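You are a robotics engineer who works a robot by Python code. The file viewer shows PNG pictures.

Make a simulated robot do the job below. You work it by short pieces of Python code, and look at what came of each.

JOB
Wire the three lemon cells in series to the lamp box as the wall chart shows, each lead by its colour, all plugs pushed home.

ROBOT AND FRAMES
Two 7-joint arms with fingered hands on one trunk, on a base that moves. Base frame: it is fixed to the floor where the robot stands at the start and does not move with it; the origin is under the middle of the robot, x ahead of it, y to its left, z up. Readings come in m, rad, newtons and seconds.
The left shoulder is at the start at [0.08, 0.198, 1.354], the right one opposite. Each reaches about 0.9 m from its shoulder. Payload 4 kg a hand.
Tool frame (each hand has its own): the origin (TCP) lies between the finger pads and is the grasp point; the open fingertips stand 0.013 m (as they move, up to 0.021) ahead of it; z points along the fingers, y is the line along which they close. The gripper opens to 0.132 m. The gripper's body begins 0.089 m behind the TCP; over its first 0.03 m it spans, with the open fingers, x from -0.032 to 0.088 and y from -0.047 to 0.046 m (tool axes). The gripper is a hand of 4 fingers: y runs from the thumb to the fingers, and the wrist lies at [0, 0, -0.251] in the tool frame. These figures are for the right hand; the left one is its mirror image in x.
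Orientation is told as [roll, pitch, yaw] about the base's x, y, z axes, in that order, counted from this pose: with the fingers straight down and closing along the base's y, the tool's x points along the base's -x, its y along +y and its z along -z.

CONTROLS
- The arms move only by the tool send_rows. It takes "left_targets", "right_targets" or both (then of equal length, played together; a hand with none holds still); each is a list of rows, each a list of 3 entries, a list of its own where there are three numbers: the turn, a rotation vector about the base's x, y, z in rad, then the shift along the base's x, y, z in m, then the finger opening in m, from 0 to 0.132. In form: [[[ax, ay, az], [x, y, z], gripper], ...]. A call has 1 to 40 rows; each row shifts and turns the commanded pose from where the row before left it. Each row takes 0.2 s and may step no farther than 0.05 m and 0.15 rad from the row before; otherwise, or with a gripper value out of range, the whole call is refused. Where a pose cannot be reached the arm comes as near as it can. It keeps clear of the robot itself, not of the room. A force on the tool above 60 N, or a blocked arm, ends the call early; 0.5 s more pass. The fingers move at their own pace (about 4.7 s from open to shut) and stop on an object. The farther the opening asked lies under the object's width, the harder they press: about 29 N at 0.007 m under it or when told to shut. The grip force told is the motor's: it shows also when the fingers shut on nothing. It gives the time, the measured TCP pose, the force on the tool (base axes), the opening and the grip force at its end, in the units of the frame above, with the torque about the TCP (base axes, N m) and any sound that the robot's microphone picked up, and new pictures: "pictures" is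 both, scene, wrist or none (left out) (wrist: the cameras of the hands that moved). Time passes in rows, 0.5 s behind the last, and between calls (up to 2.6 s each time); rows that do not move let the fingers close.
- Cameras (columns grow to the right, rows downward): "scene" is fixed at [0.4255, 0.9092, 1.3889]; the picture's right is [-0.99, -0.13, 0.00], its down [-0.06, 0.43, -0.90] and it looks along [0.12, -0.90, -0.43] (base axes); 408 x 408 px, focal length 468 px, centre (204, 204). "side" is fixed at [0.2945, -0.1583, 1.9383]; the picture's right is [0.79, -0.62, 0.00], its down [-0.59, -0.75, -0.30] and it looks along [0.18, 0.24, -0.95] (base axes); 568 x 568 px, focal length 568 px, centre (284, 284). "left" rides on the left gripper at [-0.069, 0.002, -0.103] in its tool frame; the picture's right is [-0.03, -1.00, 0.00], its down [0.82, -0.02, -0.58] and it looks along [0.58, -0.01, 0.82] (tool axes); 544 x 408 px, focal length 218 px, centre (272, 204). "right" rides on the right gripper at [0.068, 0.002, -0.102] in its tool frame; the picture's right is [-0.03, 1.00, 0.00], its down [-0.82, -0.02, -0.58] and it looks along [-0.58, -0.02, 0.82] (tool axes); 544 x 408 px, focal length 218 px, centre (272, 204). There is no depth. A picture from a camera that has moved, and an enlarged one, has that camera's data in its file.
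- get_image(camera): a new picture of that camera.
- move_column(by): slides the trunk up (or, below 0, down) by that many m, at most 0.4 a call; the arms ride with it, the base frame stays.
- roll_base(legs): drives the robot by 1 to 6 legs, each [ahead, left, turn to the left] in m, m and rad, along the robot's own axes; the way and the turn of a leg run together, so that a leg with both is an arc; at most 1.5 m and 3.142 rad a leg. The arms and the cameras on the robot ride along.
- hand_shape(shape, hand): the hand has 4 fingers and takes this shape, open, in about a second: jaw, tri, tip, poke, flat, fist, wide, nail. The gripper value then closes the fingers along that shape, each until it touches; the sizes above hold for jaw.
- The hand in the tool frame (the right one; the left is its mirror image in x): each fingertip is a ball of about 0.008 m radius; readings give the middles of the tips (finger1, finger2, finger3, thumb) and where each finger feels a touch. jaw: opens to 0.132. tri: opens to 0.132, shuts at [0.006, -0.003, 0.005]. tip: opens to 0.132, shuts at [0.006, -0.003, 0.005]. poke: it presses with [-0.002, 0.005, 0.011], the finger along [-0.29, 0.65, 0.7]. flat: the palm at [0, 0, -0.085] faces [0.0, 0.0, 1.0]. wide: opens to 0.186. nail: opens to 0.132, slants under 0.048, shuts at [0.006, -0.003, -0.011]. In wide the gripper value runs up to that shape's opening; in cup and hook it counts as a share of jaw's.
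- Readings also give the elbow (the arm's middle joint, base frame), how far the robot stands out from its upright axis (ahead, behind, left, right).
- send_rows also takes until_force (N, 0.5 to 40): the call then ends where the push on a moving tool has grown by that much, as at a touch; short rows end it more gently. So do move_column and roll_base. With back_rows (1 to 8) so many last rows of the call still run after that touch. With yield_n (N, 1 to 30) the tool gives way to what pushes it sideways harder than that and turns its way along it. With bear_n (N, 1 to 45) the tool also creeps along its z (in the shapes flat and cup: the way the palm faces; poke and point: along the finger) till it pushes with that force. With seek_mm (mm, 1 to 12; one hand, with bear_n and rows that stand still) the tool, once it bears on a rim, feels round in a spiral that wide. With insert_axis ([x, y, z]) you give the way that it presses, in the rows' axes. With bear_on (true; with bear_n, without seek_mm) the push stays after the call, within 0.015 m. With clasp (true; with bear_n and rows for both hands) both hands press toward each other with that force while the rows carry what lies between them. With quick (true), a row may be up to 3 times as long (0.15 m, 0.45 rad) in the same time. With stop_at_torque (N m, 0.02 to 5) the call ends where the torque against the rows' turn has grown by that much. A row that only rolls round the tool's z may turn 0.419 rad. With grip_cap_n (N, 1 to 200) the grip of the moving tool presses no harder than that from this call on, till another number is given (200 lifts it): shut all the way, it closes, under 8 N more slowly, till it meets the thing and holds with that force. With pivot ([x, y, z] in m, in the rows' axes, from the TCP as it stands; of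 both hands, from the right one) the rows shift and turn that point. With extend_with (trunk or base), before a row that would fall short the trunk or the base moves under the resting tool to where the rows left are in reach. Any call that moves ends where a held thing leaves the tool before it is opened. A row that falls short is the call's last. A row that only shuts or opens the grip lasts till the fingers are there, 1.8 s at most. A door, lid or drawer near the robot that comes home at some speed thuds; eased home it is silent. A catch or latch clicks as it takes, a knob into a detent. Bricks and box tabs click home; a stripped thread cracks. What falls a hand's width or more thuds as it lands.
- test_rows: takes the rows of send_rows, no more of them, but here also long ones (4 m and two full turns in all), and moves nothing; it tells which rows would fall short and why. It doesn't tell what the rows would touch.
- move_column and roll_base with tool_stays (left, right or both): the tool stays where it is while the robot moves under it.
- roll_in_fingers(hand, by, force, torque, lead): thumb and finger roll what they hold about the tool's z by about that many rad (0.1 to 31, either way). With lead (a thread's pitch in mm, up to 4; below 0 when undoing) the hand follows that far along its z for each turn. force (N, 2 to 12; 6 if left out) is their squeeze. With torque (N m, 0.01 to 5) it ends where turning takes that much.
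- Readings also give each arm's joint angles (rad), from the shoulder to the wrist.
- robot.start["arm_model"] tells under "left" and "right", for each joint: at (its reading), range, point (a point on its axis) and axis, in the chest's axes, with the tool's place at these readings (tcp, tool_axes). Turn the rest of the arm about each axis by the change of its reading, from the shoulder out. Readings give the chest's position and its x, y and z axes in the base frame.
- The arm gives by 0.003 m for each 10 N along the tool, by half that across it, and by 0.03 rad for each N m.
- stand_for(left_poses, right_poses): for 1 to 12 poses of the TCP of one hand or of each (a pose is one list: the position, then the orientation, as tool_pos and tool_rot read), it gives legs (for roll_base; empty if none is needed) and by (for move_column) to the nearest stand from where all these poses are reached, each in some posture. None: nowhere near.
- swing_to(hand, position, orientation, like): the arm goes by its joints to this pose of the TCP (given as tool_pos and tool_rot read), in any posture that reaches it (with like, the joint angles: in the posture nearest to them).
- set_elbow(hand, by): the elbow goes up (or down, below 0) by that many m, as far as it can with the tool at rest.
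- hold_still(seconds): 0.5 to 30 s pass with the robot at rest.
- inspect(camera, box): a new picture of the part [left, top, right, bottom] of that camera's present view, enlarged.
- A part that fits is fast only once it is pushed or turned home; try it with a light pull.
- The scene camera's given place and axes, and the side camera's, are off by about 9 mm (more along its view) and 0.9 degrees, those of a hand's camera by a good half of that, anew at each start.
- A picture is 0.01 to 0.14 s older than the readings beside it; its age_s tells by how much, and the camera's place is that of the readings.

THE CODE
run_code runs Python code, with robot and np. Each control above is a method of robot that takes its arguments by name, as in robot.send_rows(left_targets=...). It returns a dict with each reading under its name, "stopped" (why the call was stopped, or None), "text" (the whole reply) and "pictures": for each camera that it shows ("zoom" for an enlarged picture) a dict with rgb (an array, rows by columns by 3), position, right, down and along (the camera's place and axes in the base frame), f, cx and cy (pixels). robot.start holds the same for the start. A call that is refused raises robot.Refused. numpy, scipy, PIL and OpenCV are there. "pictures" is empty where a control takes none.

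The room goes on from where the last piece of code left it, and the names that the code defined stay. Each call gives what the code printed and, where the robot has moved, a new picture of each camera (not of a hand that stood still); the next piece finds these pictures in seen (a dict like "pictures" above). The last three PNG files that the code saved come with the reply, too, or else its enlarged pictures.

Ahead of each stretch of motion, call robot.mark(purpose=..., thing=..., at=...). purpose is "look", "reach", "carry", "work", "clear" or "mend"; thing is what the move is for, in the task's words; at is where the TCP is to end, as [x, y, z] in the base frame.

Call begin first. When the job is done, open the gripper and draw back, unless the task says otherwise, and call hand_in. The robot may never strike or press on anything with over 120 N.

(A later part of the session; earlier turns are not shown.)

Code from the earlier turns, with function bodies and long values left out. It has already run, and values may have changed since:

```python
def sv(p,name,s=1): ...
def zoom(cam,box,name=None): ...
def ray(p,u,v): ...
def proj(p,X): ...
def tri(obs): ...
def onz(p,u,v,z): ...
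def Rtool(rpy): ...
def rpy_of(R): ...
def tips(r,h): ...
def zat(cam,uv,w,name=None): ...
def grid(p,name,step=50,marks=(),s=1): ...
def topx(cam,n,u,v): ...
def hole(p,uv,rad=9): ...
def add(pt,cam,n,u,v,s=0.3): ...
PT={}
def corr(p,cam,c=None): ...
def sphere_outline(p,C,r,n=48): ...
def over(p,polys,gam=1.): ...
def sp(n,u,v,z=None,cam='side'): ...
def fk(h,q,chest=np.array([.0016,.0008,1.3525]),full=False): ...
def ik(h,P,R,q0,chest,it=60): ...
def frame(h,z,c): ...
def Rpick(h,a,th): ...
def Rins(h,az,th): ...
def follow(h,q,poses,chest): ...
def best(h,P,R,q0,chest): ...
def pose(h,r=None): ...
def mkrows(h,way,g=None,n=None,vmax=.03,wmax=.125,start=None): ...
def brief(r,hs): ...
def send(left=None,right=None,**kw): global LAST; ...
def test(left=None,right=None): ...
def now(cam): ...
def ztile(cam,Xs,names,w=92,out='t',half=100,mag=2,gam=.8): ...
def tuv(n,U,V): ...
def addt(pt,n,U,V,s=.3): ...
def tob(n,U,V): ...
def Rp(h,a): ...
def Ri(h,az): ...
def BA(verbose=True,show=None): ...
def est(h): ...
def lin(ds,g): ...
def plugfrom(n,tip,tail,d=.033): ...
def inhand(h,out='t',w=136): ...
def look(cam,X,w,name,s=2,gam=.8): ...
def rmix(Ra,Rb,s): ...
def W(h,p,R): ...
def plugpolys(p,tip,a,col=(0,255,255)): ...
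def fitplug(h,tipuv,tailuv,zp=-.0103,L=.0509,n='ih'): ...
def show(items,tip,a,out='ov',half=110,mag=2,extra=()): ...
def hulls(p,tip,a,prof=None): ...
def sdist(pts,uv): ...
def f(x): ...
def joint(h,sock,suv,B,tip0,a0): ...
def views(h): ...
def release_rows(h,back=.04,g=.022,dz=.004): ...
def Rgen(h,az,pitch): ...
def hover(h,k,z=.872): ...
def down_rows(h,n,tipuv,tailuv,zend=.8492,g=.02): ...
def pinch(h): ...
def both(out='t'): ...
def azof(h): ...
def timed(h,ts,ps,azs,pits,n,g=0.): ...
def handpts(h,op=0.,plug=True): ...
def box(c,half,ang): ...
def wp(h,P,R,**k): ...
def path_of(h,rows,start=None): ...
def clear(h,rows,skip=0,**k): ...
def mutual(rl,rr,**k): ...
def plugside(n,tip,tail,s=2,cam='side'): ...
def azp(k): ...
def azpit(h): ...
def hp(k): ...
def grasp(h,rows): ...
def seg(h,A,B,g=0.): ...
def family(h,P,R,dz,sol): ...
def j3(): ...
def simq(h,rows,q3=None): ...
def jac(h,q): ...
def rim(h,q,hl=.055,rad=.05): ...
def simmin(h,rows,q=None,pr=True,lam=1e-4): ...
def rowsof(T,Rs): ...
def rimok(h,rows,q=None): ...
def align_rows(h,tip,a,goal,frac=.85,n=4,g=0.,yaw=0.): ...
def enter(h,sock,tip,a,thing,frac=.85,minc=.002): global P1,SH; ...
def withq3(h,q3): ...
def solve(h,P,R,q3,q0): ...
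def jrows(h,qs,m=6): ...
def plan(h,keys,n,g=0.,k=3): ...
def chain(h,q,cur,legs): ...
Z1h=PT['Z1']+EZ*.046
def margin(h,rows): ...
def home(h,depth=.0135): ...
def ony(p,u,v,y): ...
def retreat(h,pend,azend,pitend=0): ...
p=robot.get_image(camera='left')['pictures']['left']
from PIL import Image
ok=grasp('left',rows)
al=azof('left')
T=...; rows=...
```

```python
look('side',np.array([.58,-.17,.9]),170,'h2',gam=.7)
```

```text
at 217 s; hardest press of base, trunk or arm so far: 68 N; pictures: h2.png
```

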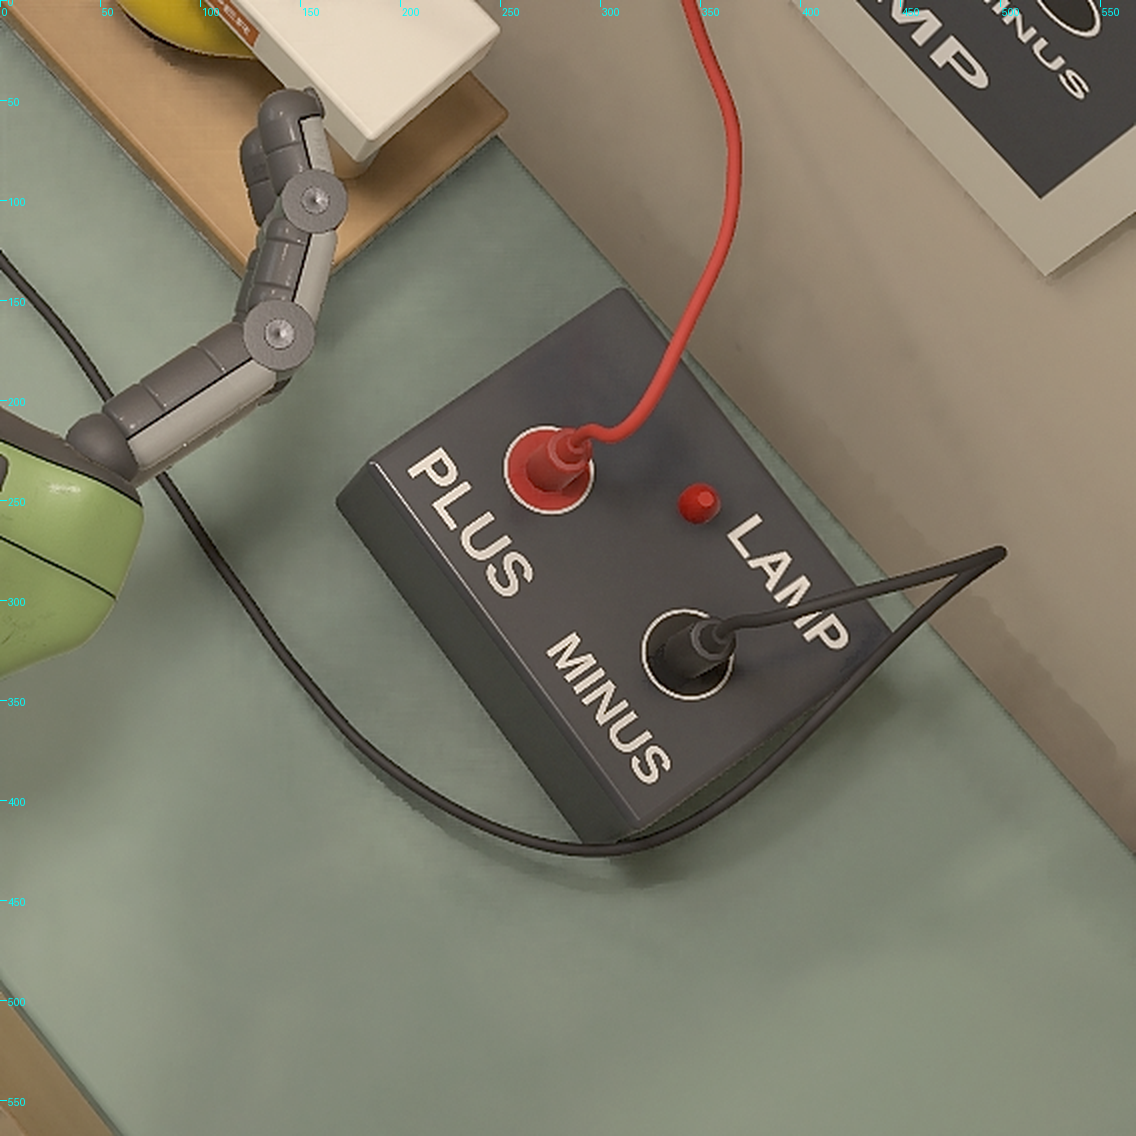

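```python
robot.mark(purpose='carry',thing="black lead's plug to the first lemon's zinc socket",at=T[-1].round(3).tolist())
r=send(left=rows)
views('left')
```

```text
t 222.4 stopped: None
left pos [0.616, 0.302, 1.0327] rot [-2.889, -1.538, 2.403] F [-0.4, -0.1, -0.4] T [0.02, 0.01, 0.01] open 0.0012 grip 5.6 
  tips [[-0.0177, 0.0057, -0.0097], [0.018, 0.0109, -0.0109], [0.0176, -0.013, -0.0117], [-0.0179, -0.0076, -0.0101]] 
  q [0.456, 0.337, 0.419, 0.841, 1.892, -1.101, 0.311]
  > left_touch: [-, [0.018, 0.0062, -0.0097], [0.0178, -0.0055, -0.0098], -]
  > left joints allow a turn about the tool's z of: [3.316, -2.967]
  > hardest press of base, trunk or arm so far: 68 N
  > stops so far: 2
at 223 s; hardest press of base, trunk or arm so far: 68 N; pictures: scene, left, side, t.png, h1.png, h2.png
```

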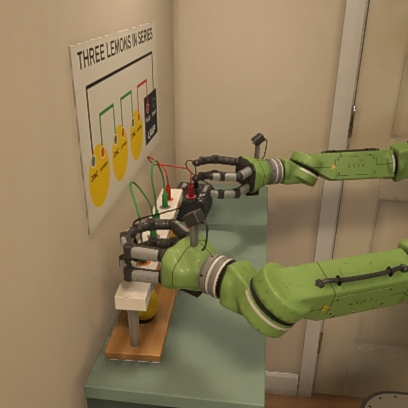

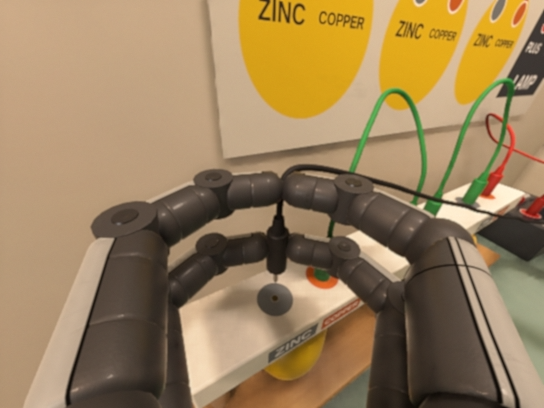

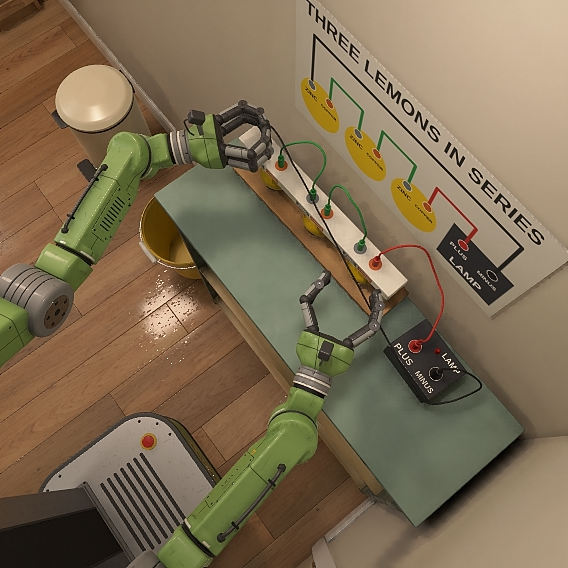

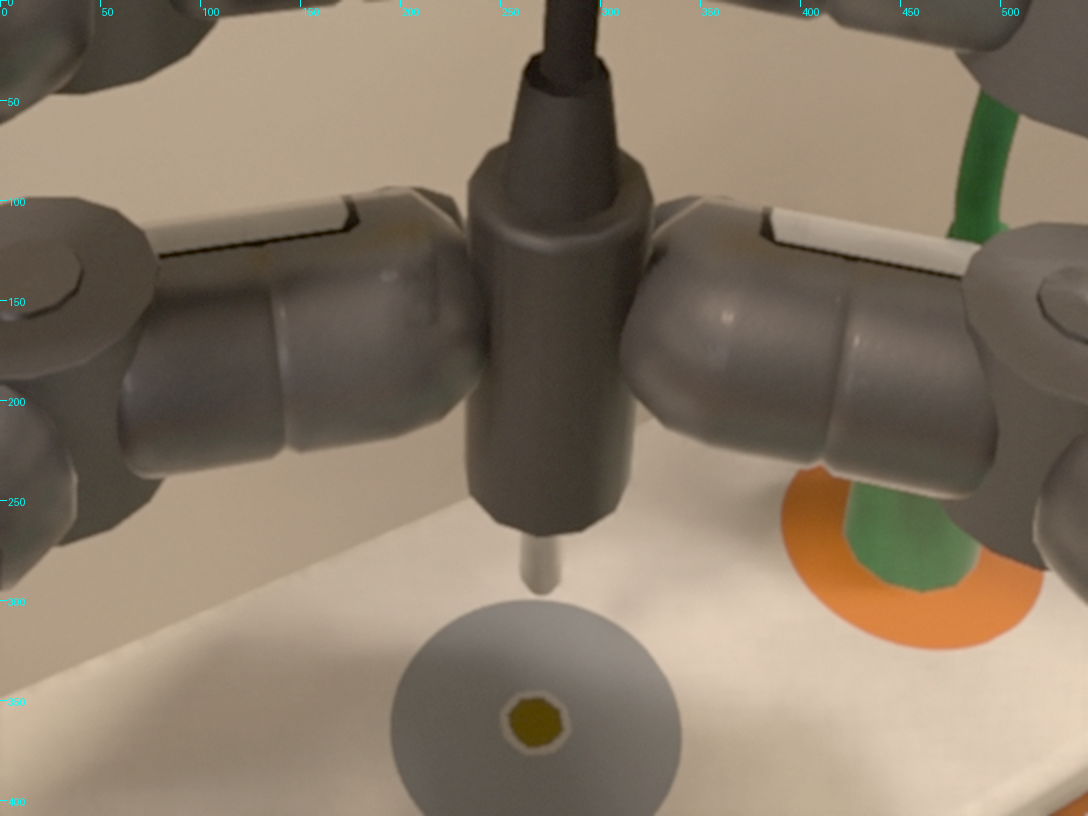

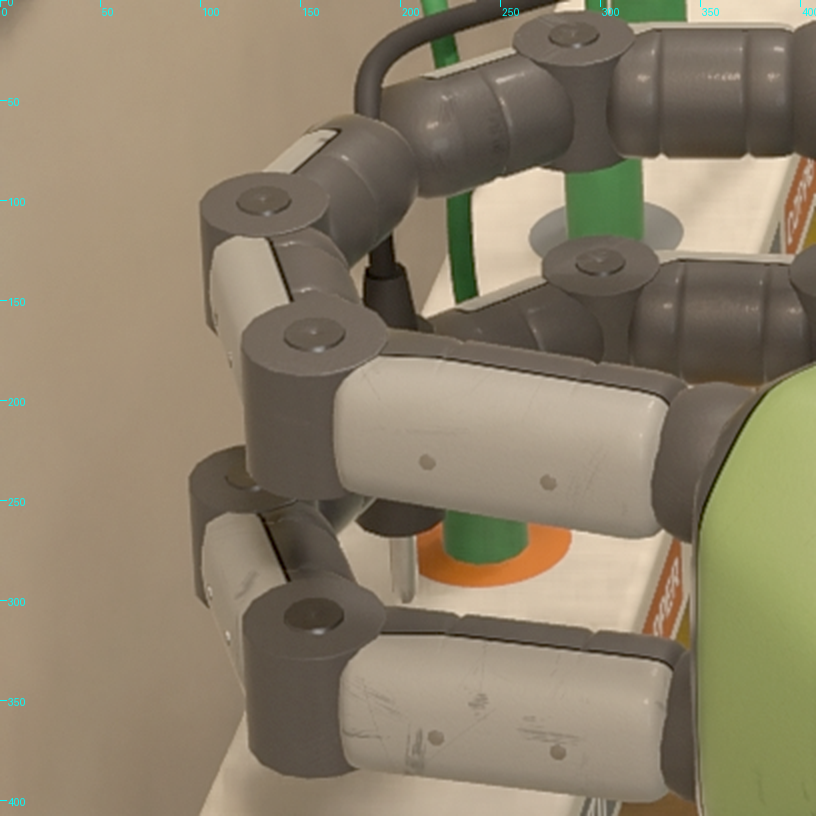

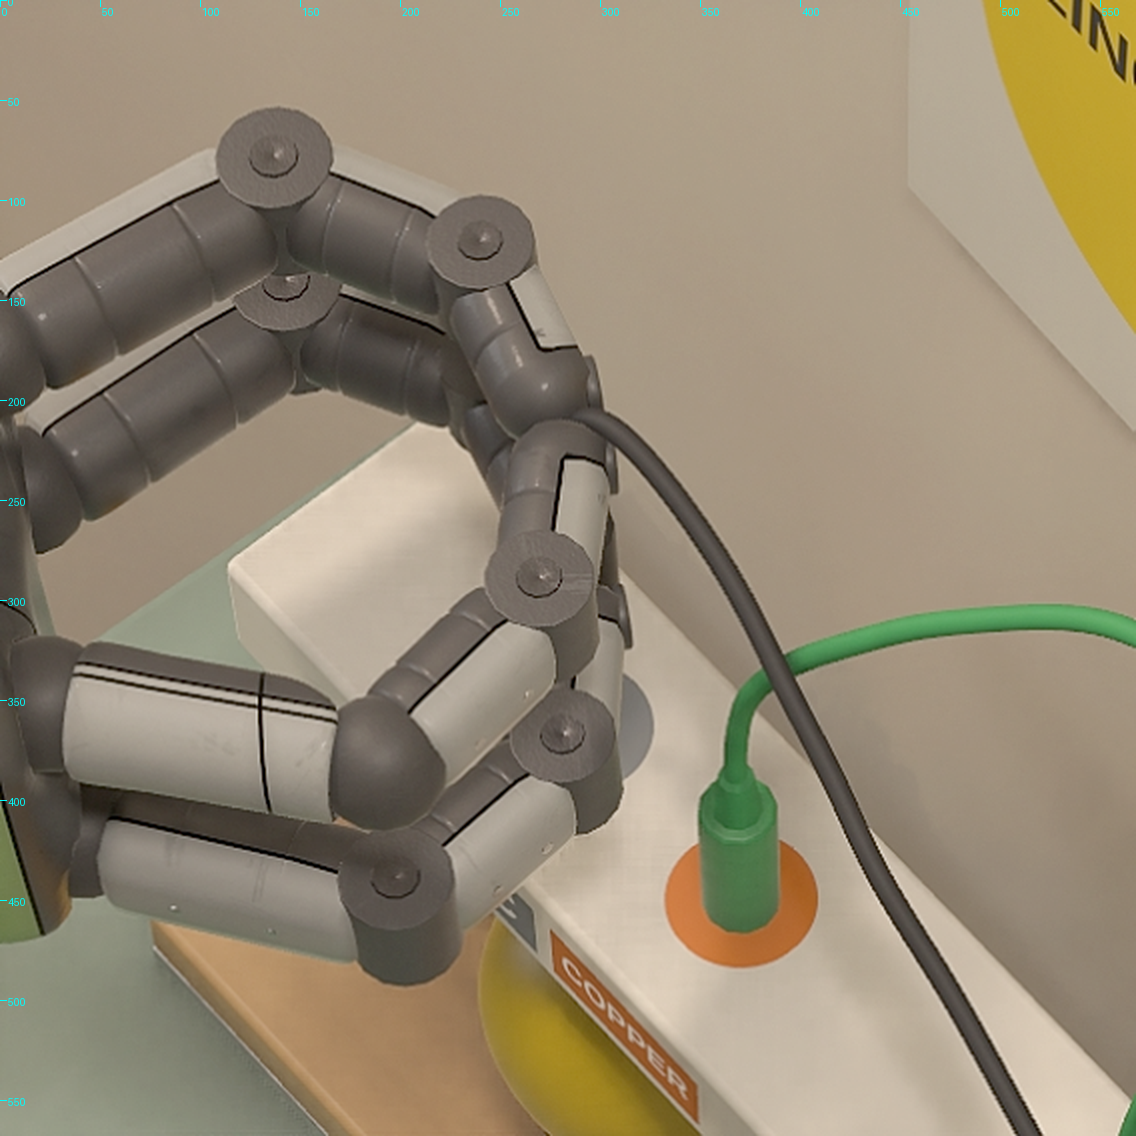

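```python
tip,a=fitplug('left',(541/2,588/2),(567/2,73/2),L=.0504)
B=[('ih',0,520,560),('ih',0,561,560),('ih',0,541,596),('ih',1,467,210),('ih',1,653,205),('ih',1,466,450),('ih',1,633,450),('ih',1,543,536),('ih',2,523,75),('ih',2,610,75),('ih',2,509,150),('ih',2,618,150),
('h1',0,390,560),('h1',0,416,560),('h1',0,404,603),('h1',1,400,537),('h1',2,364,278),('h1',2,405,275),('h1',2,414,312)]
tip,a=joint('left','Z1',(536,722),B,tip,a)
look('side',np.array([.58,-.17,.9]),170,'lb',gam=.7)
```

```text
tool tip [ 0.0491 -0.0001 -0.0108] tail [-0.0013  0.0002 -0.01  ] axis [ 0.9999 -0.0061 -0.016 ] | world tip [0.6068 0.3053 0.9841] axis [ 0.0073 -0.02   -0.9998]
res [ 0.1 -1.4  0.3  0.6 -0.2 -0.9  1.2  0.3 -0.7 -1.2 -0.2  0.6  0.5 -0.1 -0.5 -0.9 -0.7 -1.2 -0.1  0.1  0.6  0.5  0.2  1.2  0.8]
to socket [-0.0019  0.0006 -0.015 ] +- [0.0001 0.0002 0.0002] axis [ 0.0003 -0.0139 -0.9999] +- [0.0048 0.0036] off [0.0006 0.0002 0.0014] tool tip [ 0.0499 -0.0001 -0.0099] axis [ 0.9997 -0.004  -0.025 ]
at 223 s; hardest press of base, trunk or arm so far: 68 N; pictures: lb.png
```

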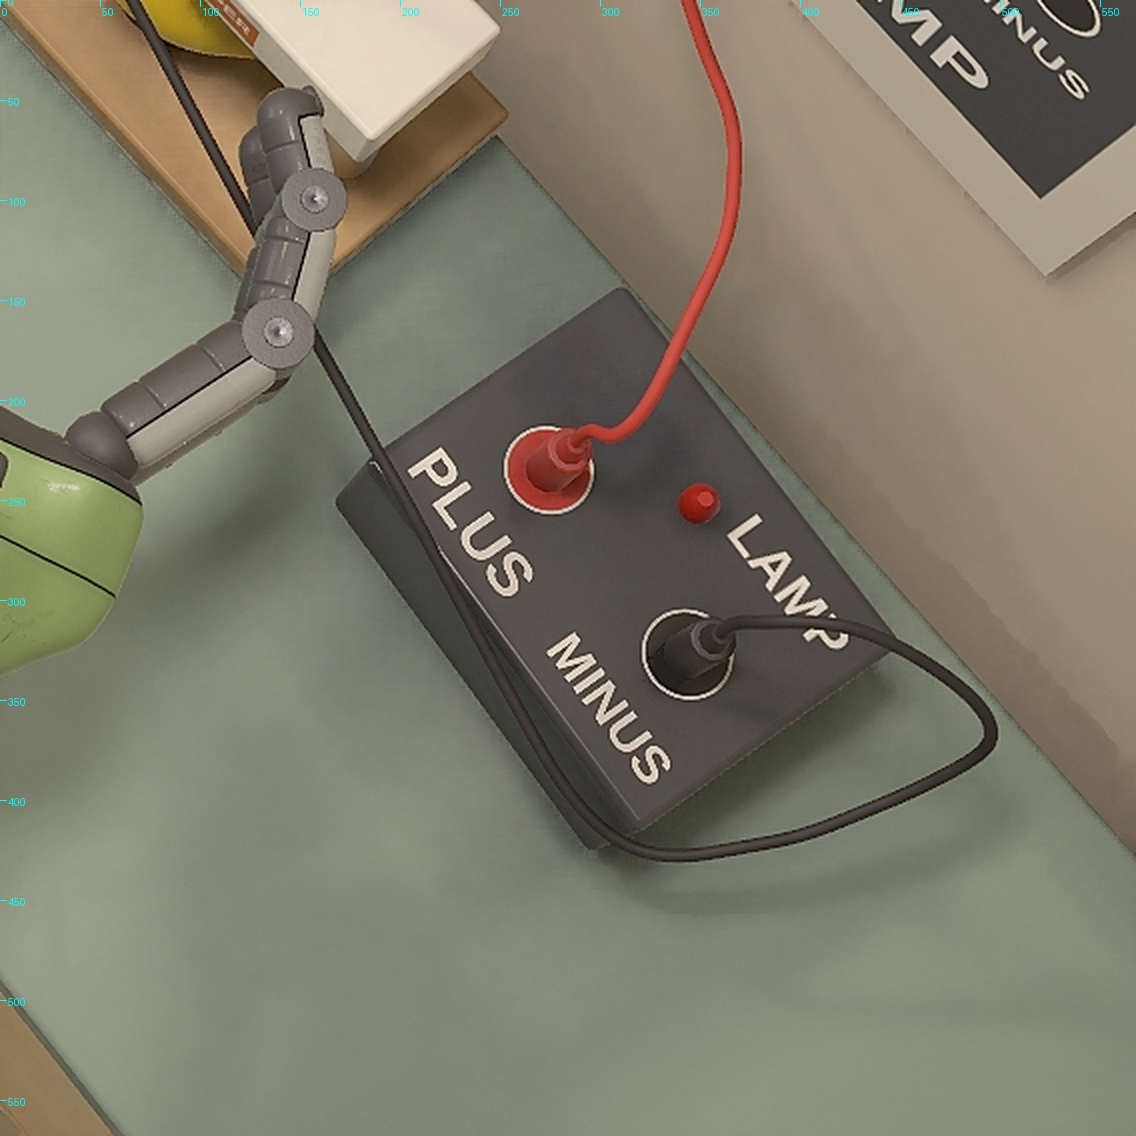

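```python
enter('left','Z1',tip,a,"black plug into the first lemon's zinc socket",.85)
look('side',PT['Z1']+[0,-.02,.03],94,'h2',gam=.65);look('scene',PT['Z1']+[0,0,.03],68,'h1',gam=.65)
```

```text
residual tilt [ 0.     -0.0021 -1.    ]
left clear {'bar': (0.0048, 5), 'C1': (0.0094, 0)}
left column clearance 0.158 end q [ 0.46  0.37  0.35  0.79  1.95 -1.11  0.21]
TEST every row is in reach
left fingertips at the last pose, as now bent (base frame): [[0.607, 0.311, 1.022], [0.61, 0.317, 0.986], [0.599, 0.295, 0.986], [0.601, 0.299, 1.022]]
t 224.9 stopped: None
left pos [0.6127, 0.302, 1.0138] rot [3.054, -1.536, 2.744] F [0.3, 0.3, 2.3] T [0.0, -0.01, -0.01] open 0.0012 grip 5.1 
  tips [[-0.0177, 0.0057, -0.0097], [0.018, 0.0109, -0.0109], [0.0176, -0.013, -0.0117], [-0.0179, -0.0076, -0.0101]] 
  q [0.459, 0.358, 0.368, 0.813, 1.937, -1.107, 0.23]
  > left_touch: [-, [0.0186, 0.0064, -0.0102], [0.0183, -0.006, -0.0107], -]
  > left joints allow a turn about the tool's z of: [3.142, -2.967]
  > hardest press of base, trunk or arm so far: 68 N
  > stops so far: 2
sunk [-0.0005  0.0002 -0.007 ]
at 225 s; hardest press of base, trunk or arm so far: 68 N; pictures: scene, left, side, t.png, h2.png, h1.png
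```

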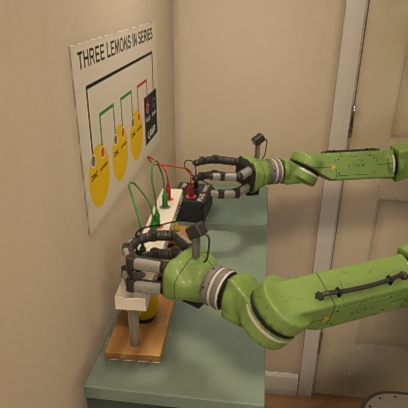

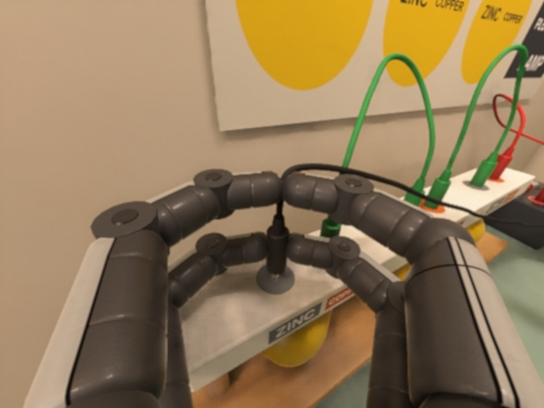

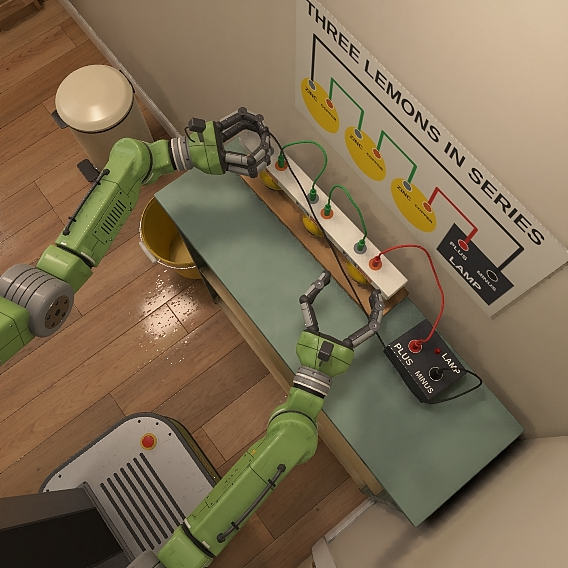

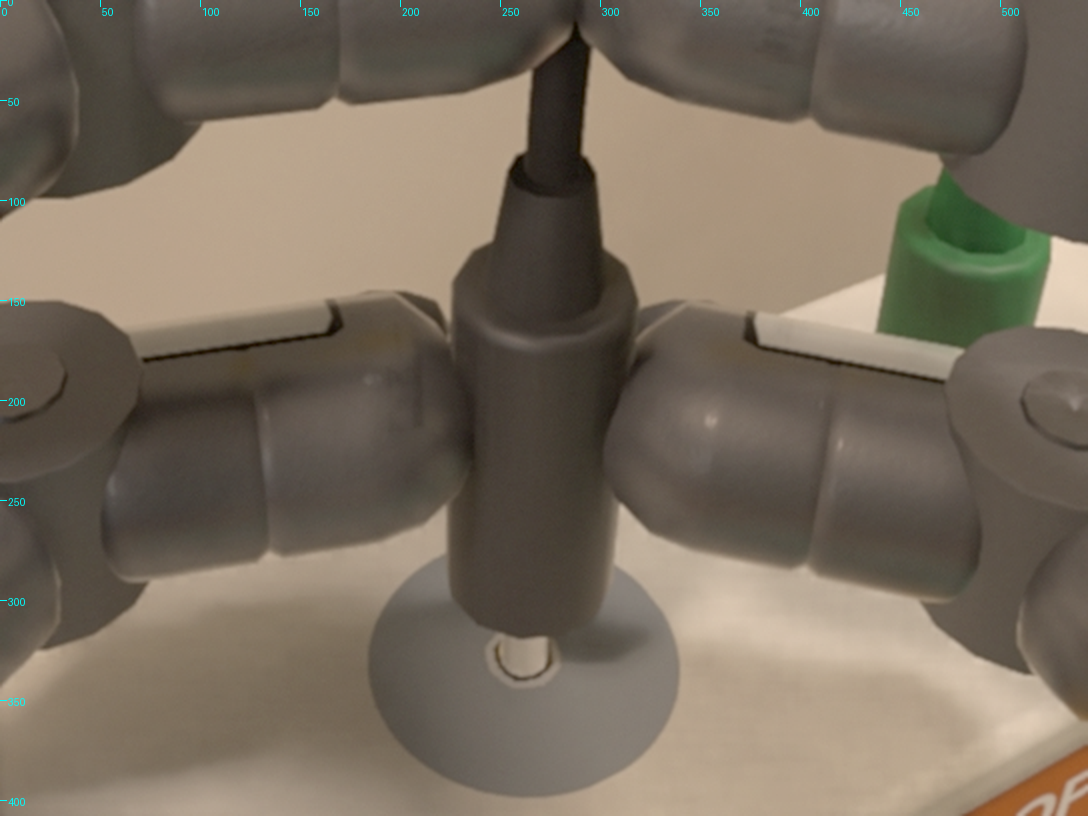

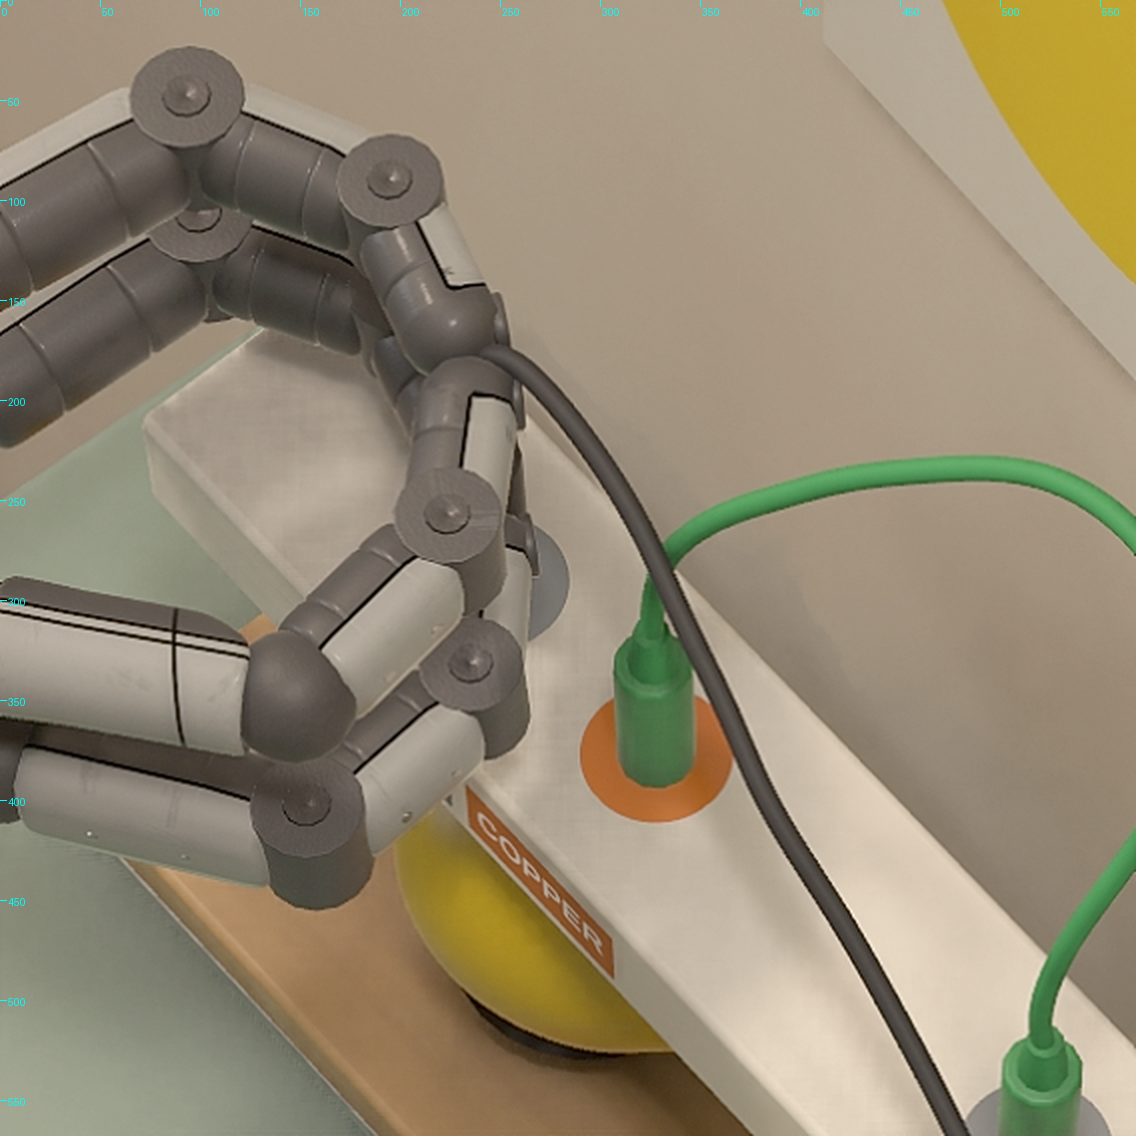

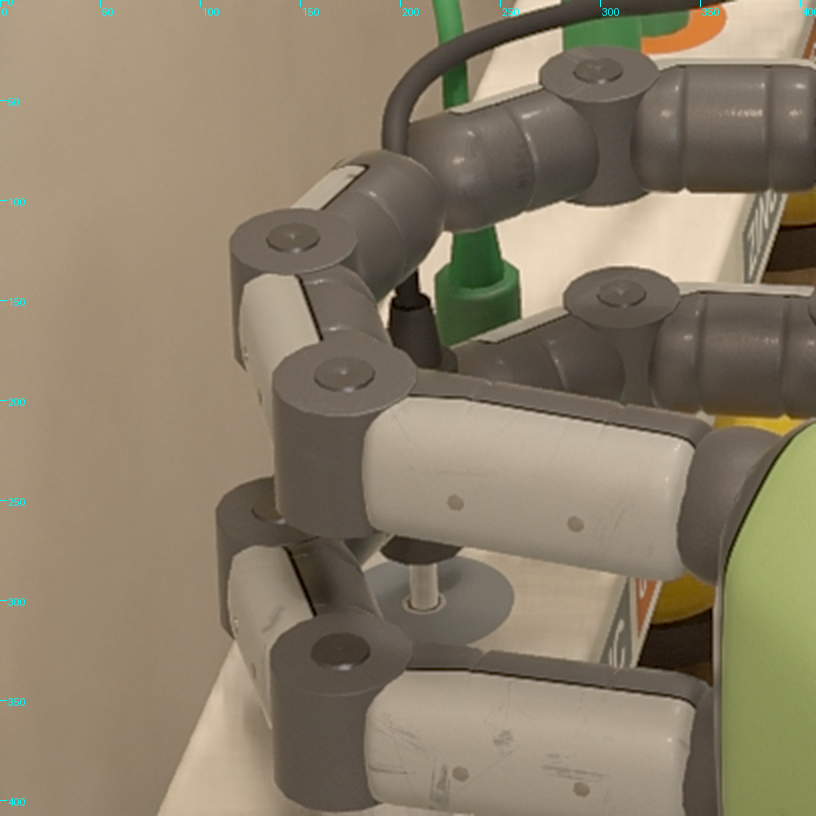

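```python
home('left',.015)
look('scene',PT['Z1']+[0,0,.03],68,'h1',gam=.65);look('side',np.array([.58,-.17,.9]),170,'lb',gam=.7)
```

```text
t 227.2 stopped: None
left pos [0.6126, 0.3007, 1.0023] rot [2.96, -1.534, 2.836] F [-1.6, -1.6, 11.5] T [0.0, 0.13, -0.01] open 0.0008 grip 14.0 
  tips [[-0.0177, 0.0057, -0.0097], [0.0175, 0.0111, -0.0113], [0.0183, -0.0111, -0.0119], [-0.0179, -0.0076, -0.0101]] 
  q [0.457, 0.391, 0.328, 0.778, 1.97, -1.11, 0.176]
  > left_touch: [-, [0.0181, 0.0059, -0.011], [0.0187, -0.0055, -0.0106], -]
  > left joints allow a turn about the tool's z of: [3.142, -3.142]
  > heard: snap
  > hardest press of base, trunk or arm so far: 68 N
  > stops so far: 2
sunk [-0.0005 -0.0011 -0.0192]
t 229.3 stopped: None
left pos [0.6134, 0.3011, 1.0044] rot [2.888, -1.543, 2.908] F [-0.1, -0.7, -2.0] T [-0.02, -0.04, -0.03] open 0.0008 grip 14.0 
  tips [[-0.0177, 0.0057, -0.0097], [0.0175, 0.0111, -0.0113], [0.0183, -0.0111, -0.0119], [-0.0179, -0.0076, -0.0101]] 
  q [0.457, 0.37, 0.349, 0.798, 1.944, -1.108, 0.204]
  > left_mean force: [-0.75, -0.57, -1.03]
  > left_touch: [-, [0.0175, 0.0061, -0.01], [0.0183, -0.007, -0.0107], -]
  > right_mean force: [0.19, -0.14, -0.11]
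  > left joints allow a turn about the tool's z of: [3.142, -2.967]
  > hardest press of base, trunk or arm so far: 68 N
  > stops so far: 2
pull 0.007200175265090999 rose [-0.0002  0.0008  0.0024]
at 229 s; hardest press of base, trunk or arm so far: 68 N; pictures: scene, left, side, t.png, h1.png, lb.png
```

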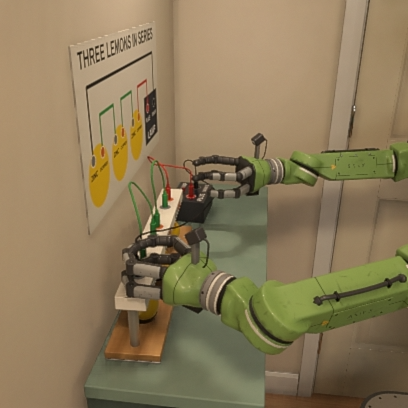

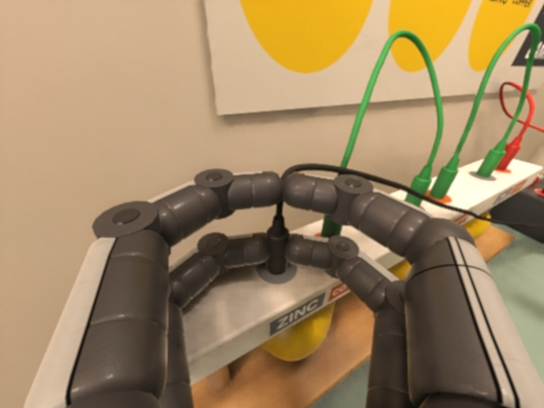

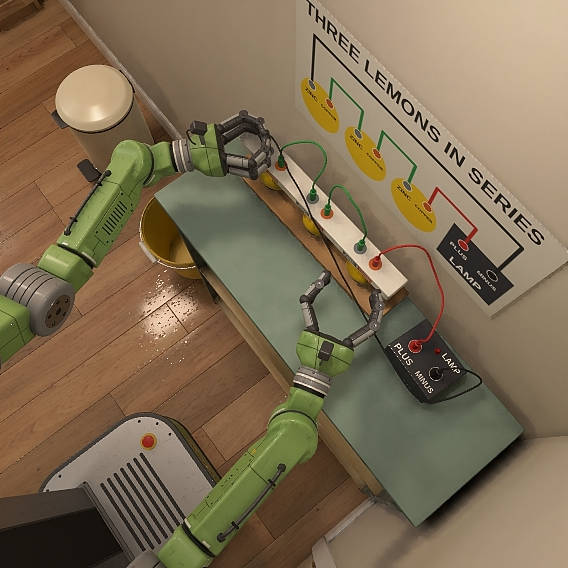

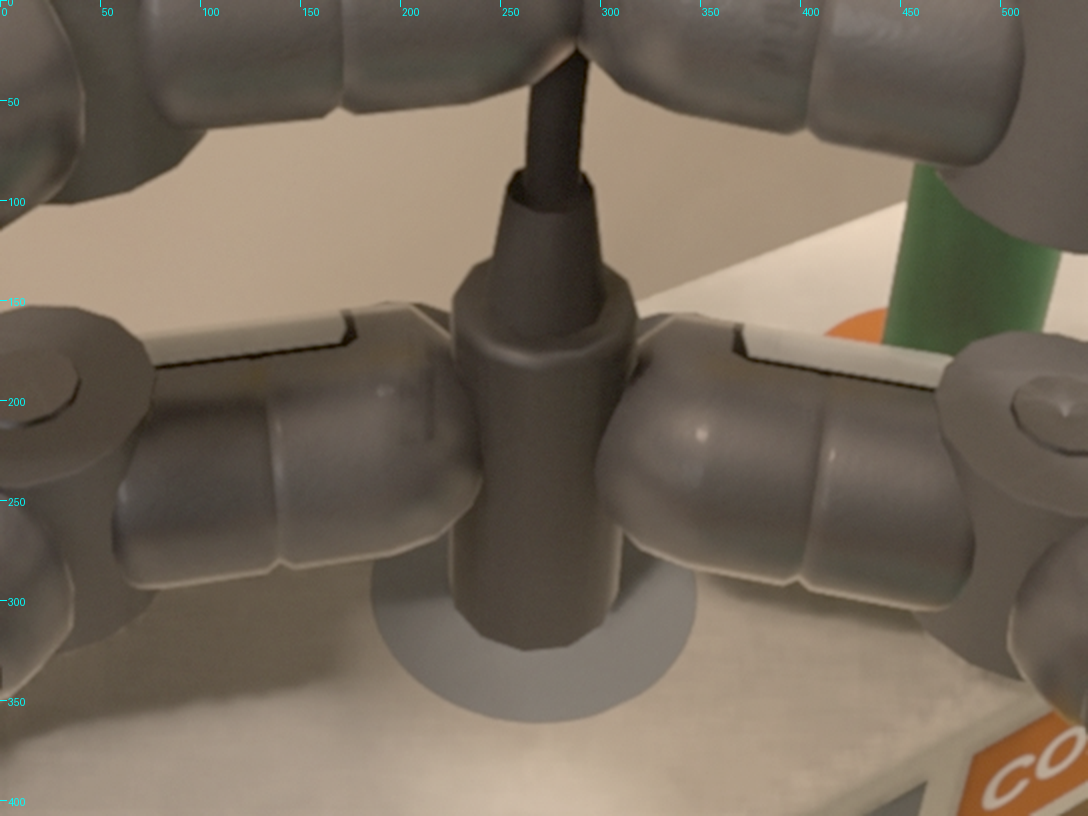

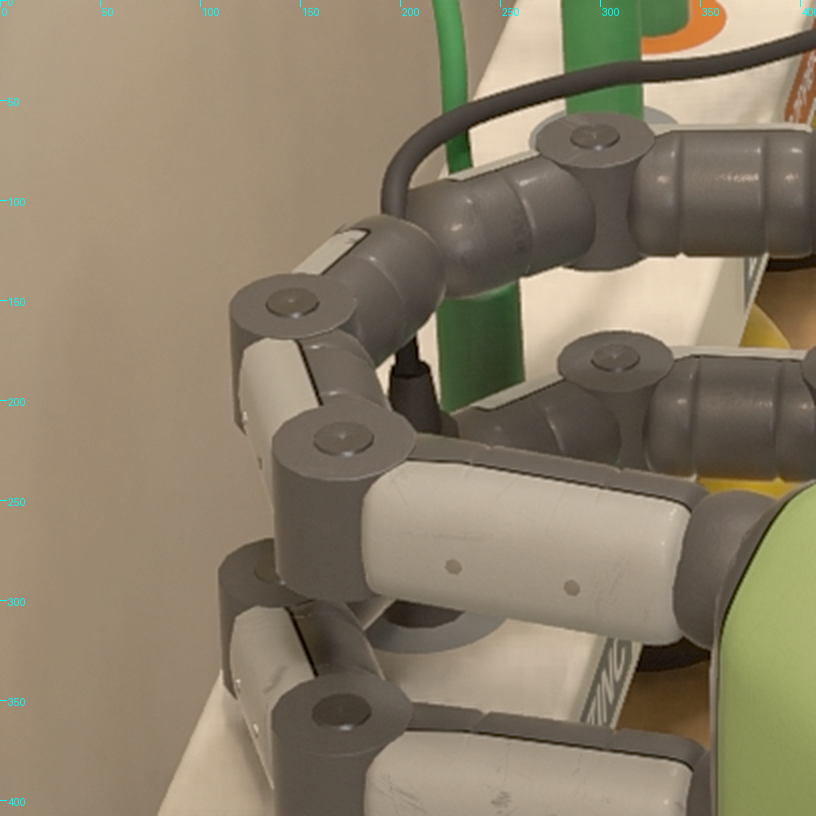

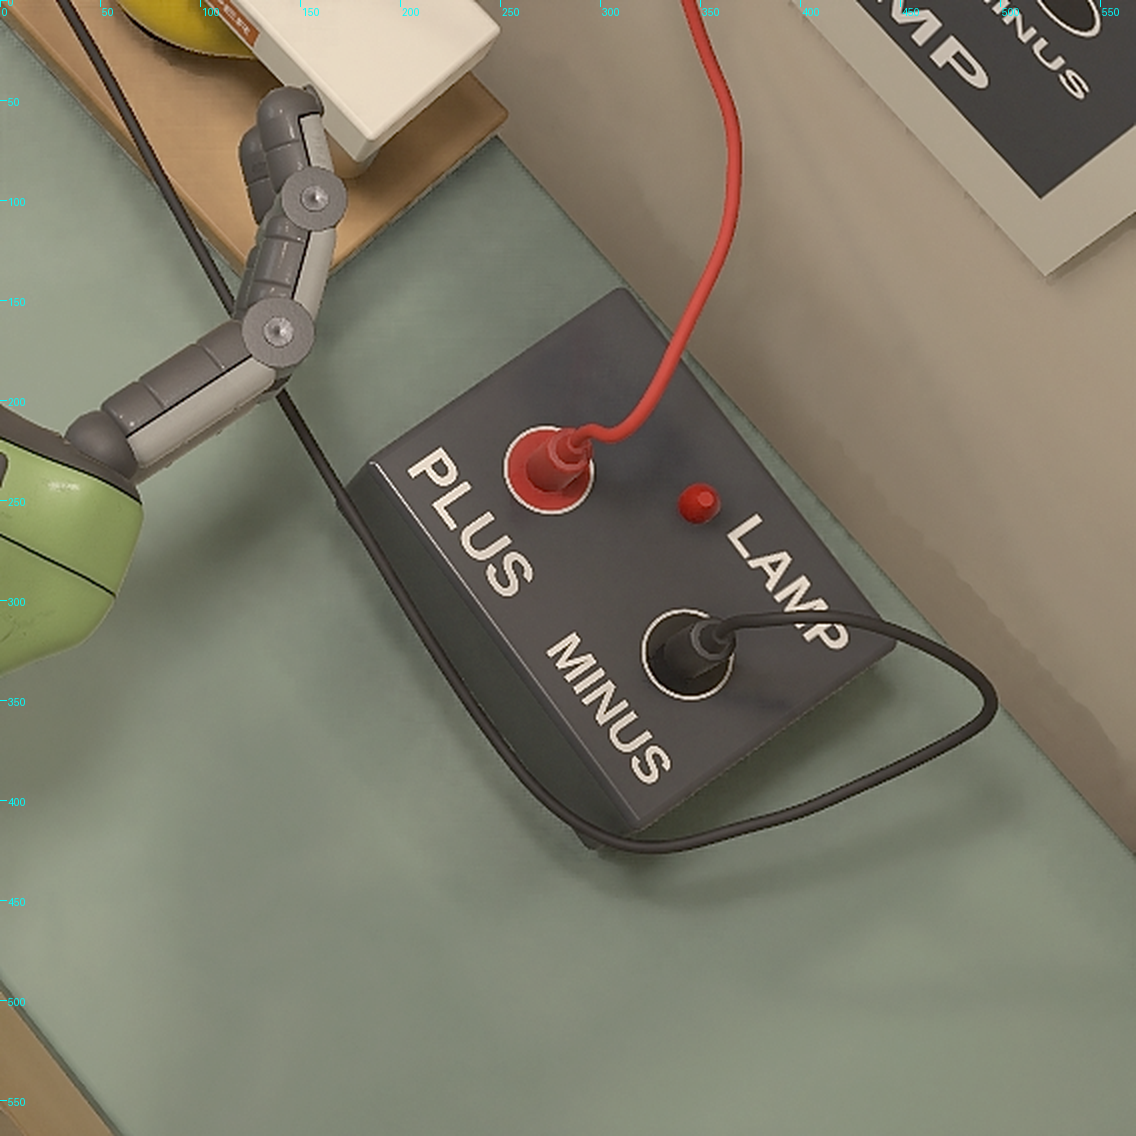

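```python
rows,Pe=retreat('left',[.515,.355,1.0],-28,-2)
clear('left',rows,0,plug=False,op=.006);rimok('left',rows);margin('left',rows);test(left=rows);print(Pe)
print(np.round([r_[1]+[r_[2]] for r_ in rows],4))
p=robot.inspect(camera='side',box=[270,20,568,318])['pictures']['zoom'];Image.fromarray(p['rgb']).resize((1136,1136),Image.LANCZOS).save('c1.png')
p=robot.inspect(camera='side',box=[230,115,420,305])['pictures']['zoom'];Image.fromarray(p['rgb']).resize((1136,1136),Image.LANCZOS).save('c2.png')
p=robot.get_image(camera='right')['pictures']['right'];Image.fromarray(p['rgb']).resize((1088,816),Image.LANCZOS).save('c3.png')
```

```text
left max rot 0.002 max step 0.009
left clear {'bar': (0.0047, 2), 'C1': (0.0114, 5)}
left column clearance 0.135 end q [ 0.64  0.11  0.5   1.03  1.95 -1.33  0.43]
  margin 0.76 j4 max joint step 0.03
TEST every row is in reach
left fingertips at the last pose, as now bent (base frame): [[0.518, 0.36, 1.035], [0.521, 0.365, 0.999], [0.509, 0.346, 0.999], [0.511, 0.348, 1.035]]
[0.5237 0.3504 1.0184]
[[ 0.      0.     -0.0007  0.02  ]
 [ 0.      0.     -0.0005  0.02  ]
 [ 0.      0.      0.      0.02  ]
 [ 0.      0.      0.      0.02  ]
 [ 0.      0.      0.      0.02  ]
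 [-0.0024  0.0013  0.0003  0.02  ]
 [-0.0049  0.0026  0.0007  0.02  ]
 [-0.0073  0.0039  0.001   0.02  ]
 [-0.0074  0.0039  0.001   0.02  ]
 [-0.0074  0.004   0.0011  0.02  ]
 [-0.0074  0.004   0.0011  0.02  ]
 [-0.0074  0.0041  0.0012  0.07  ]
 [-0.0075  0.0041  0.0012  0.07  ]
 [-0.0075  0.0041  0.0012  0.07  ]
 [-0.0075  0.0042  0.0013  0.07  ]
 [-0.0075  0.0042  0.0013  0.07  ]
 [-0.0076  0.0043  0.0013  0.07  ]
 [-0.005   0.0029  0.0009  0.07  ]
 [-0.0025  0.0014  0.0005  0.07  ]]
at 229 s; hardest press of base, trunk or arm so far: 68 N; pictures: scene, side, c1.png, c2.png, c3.png
```

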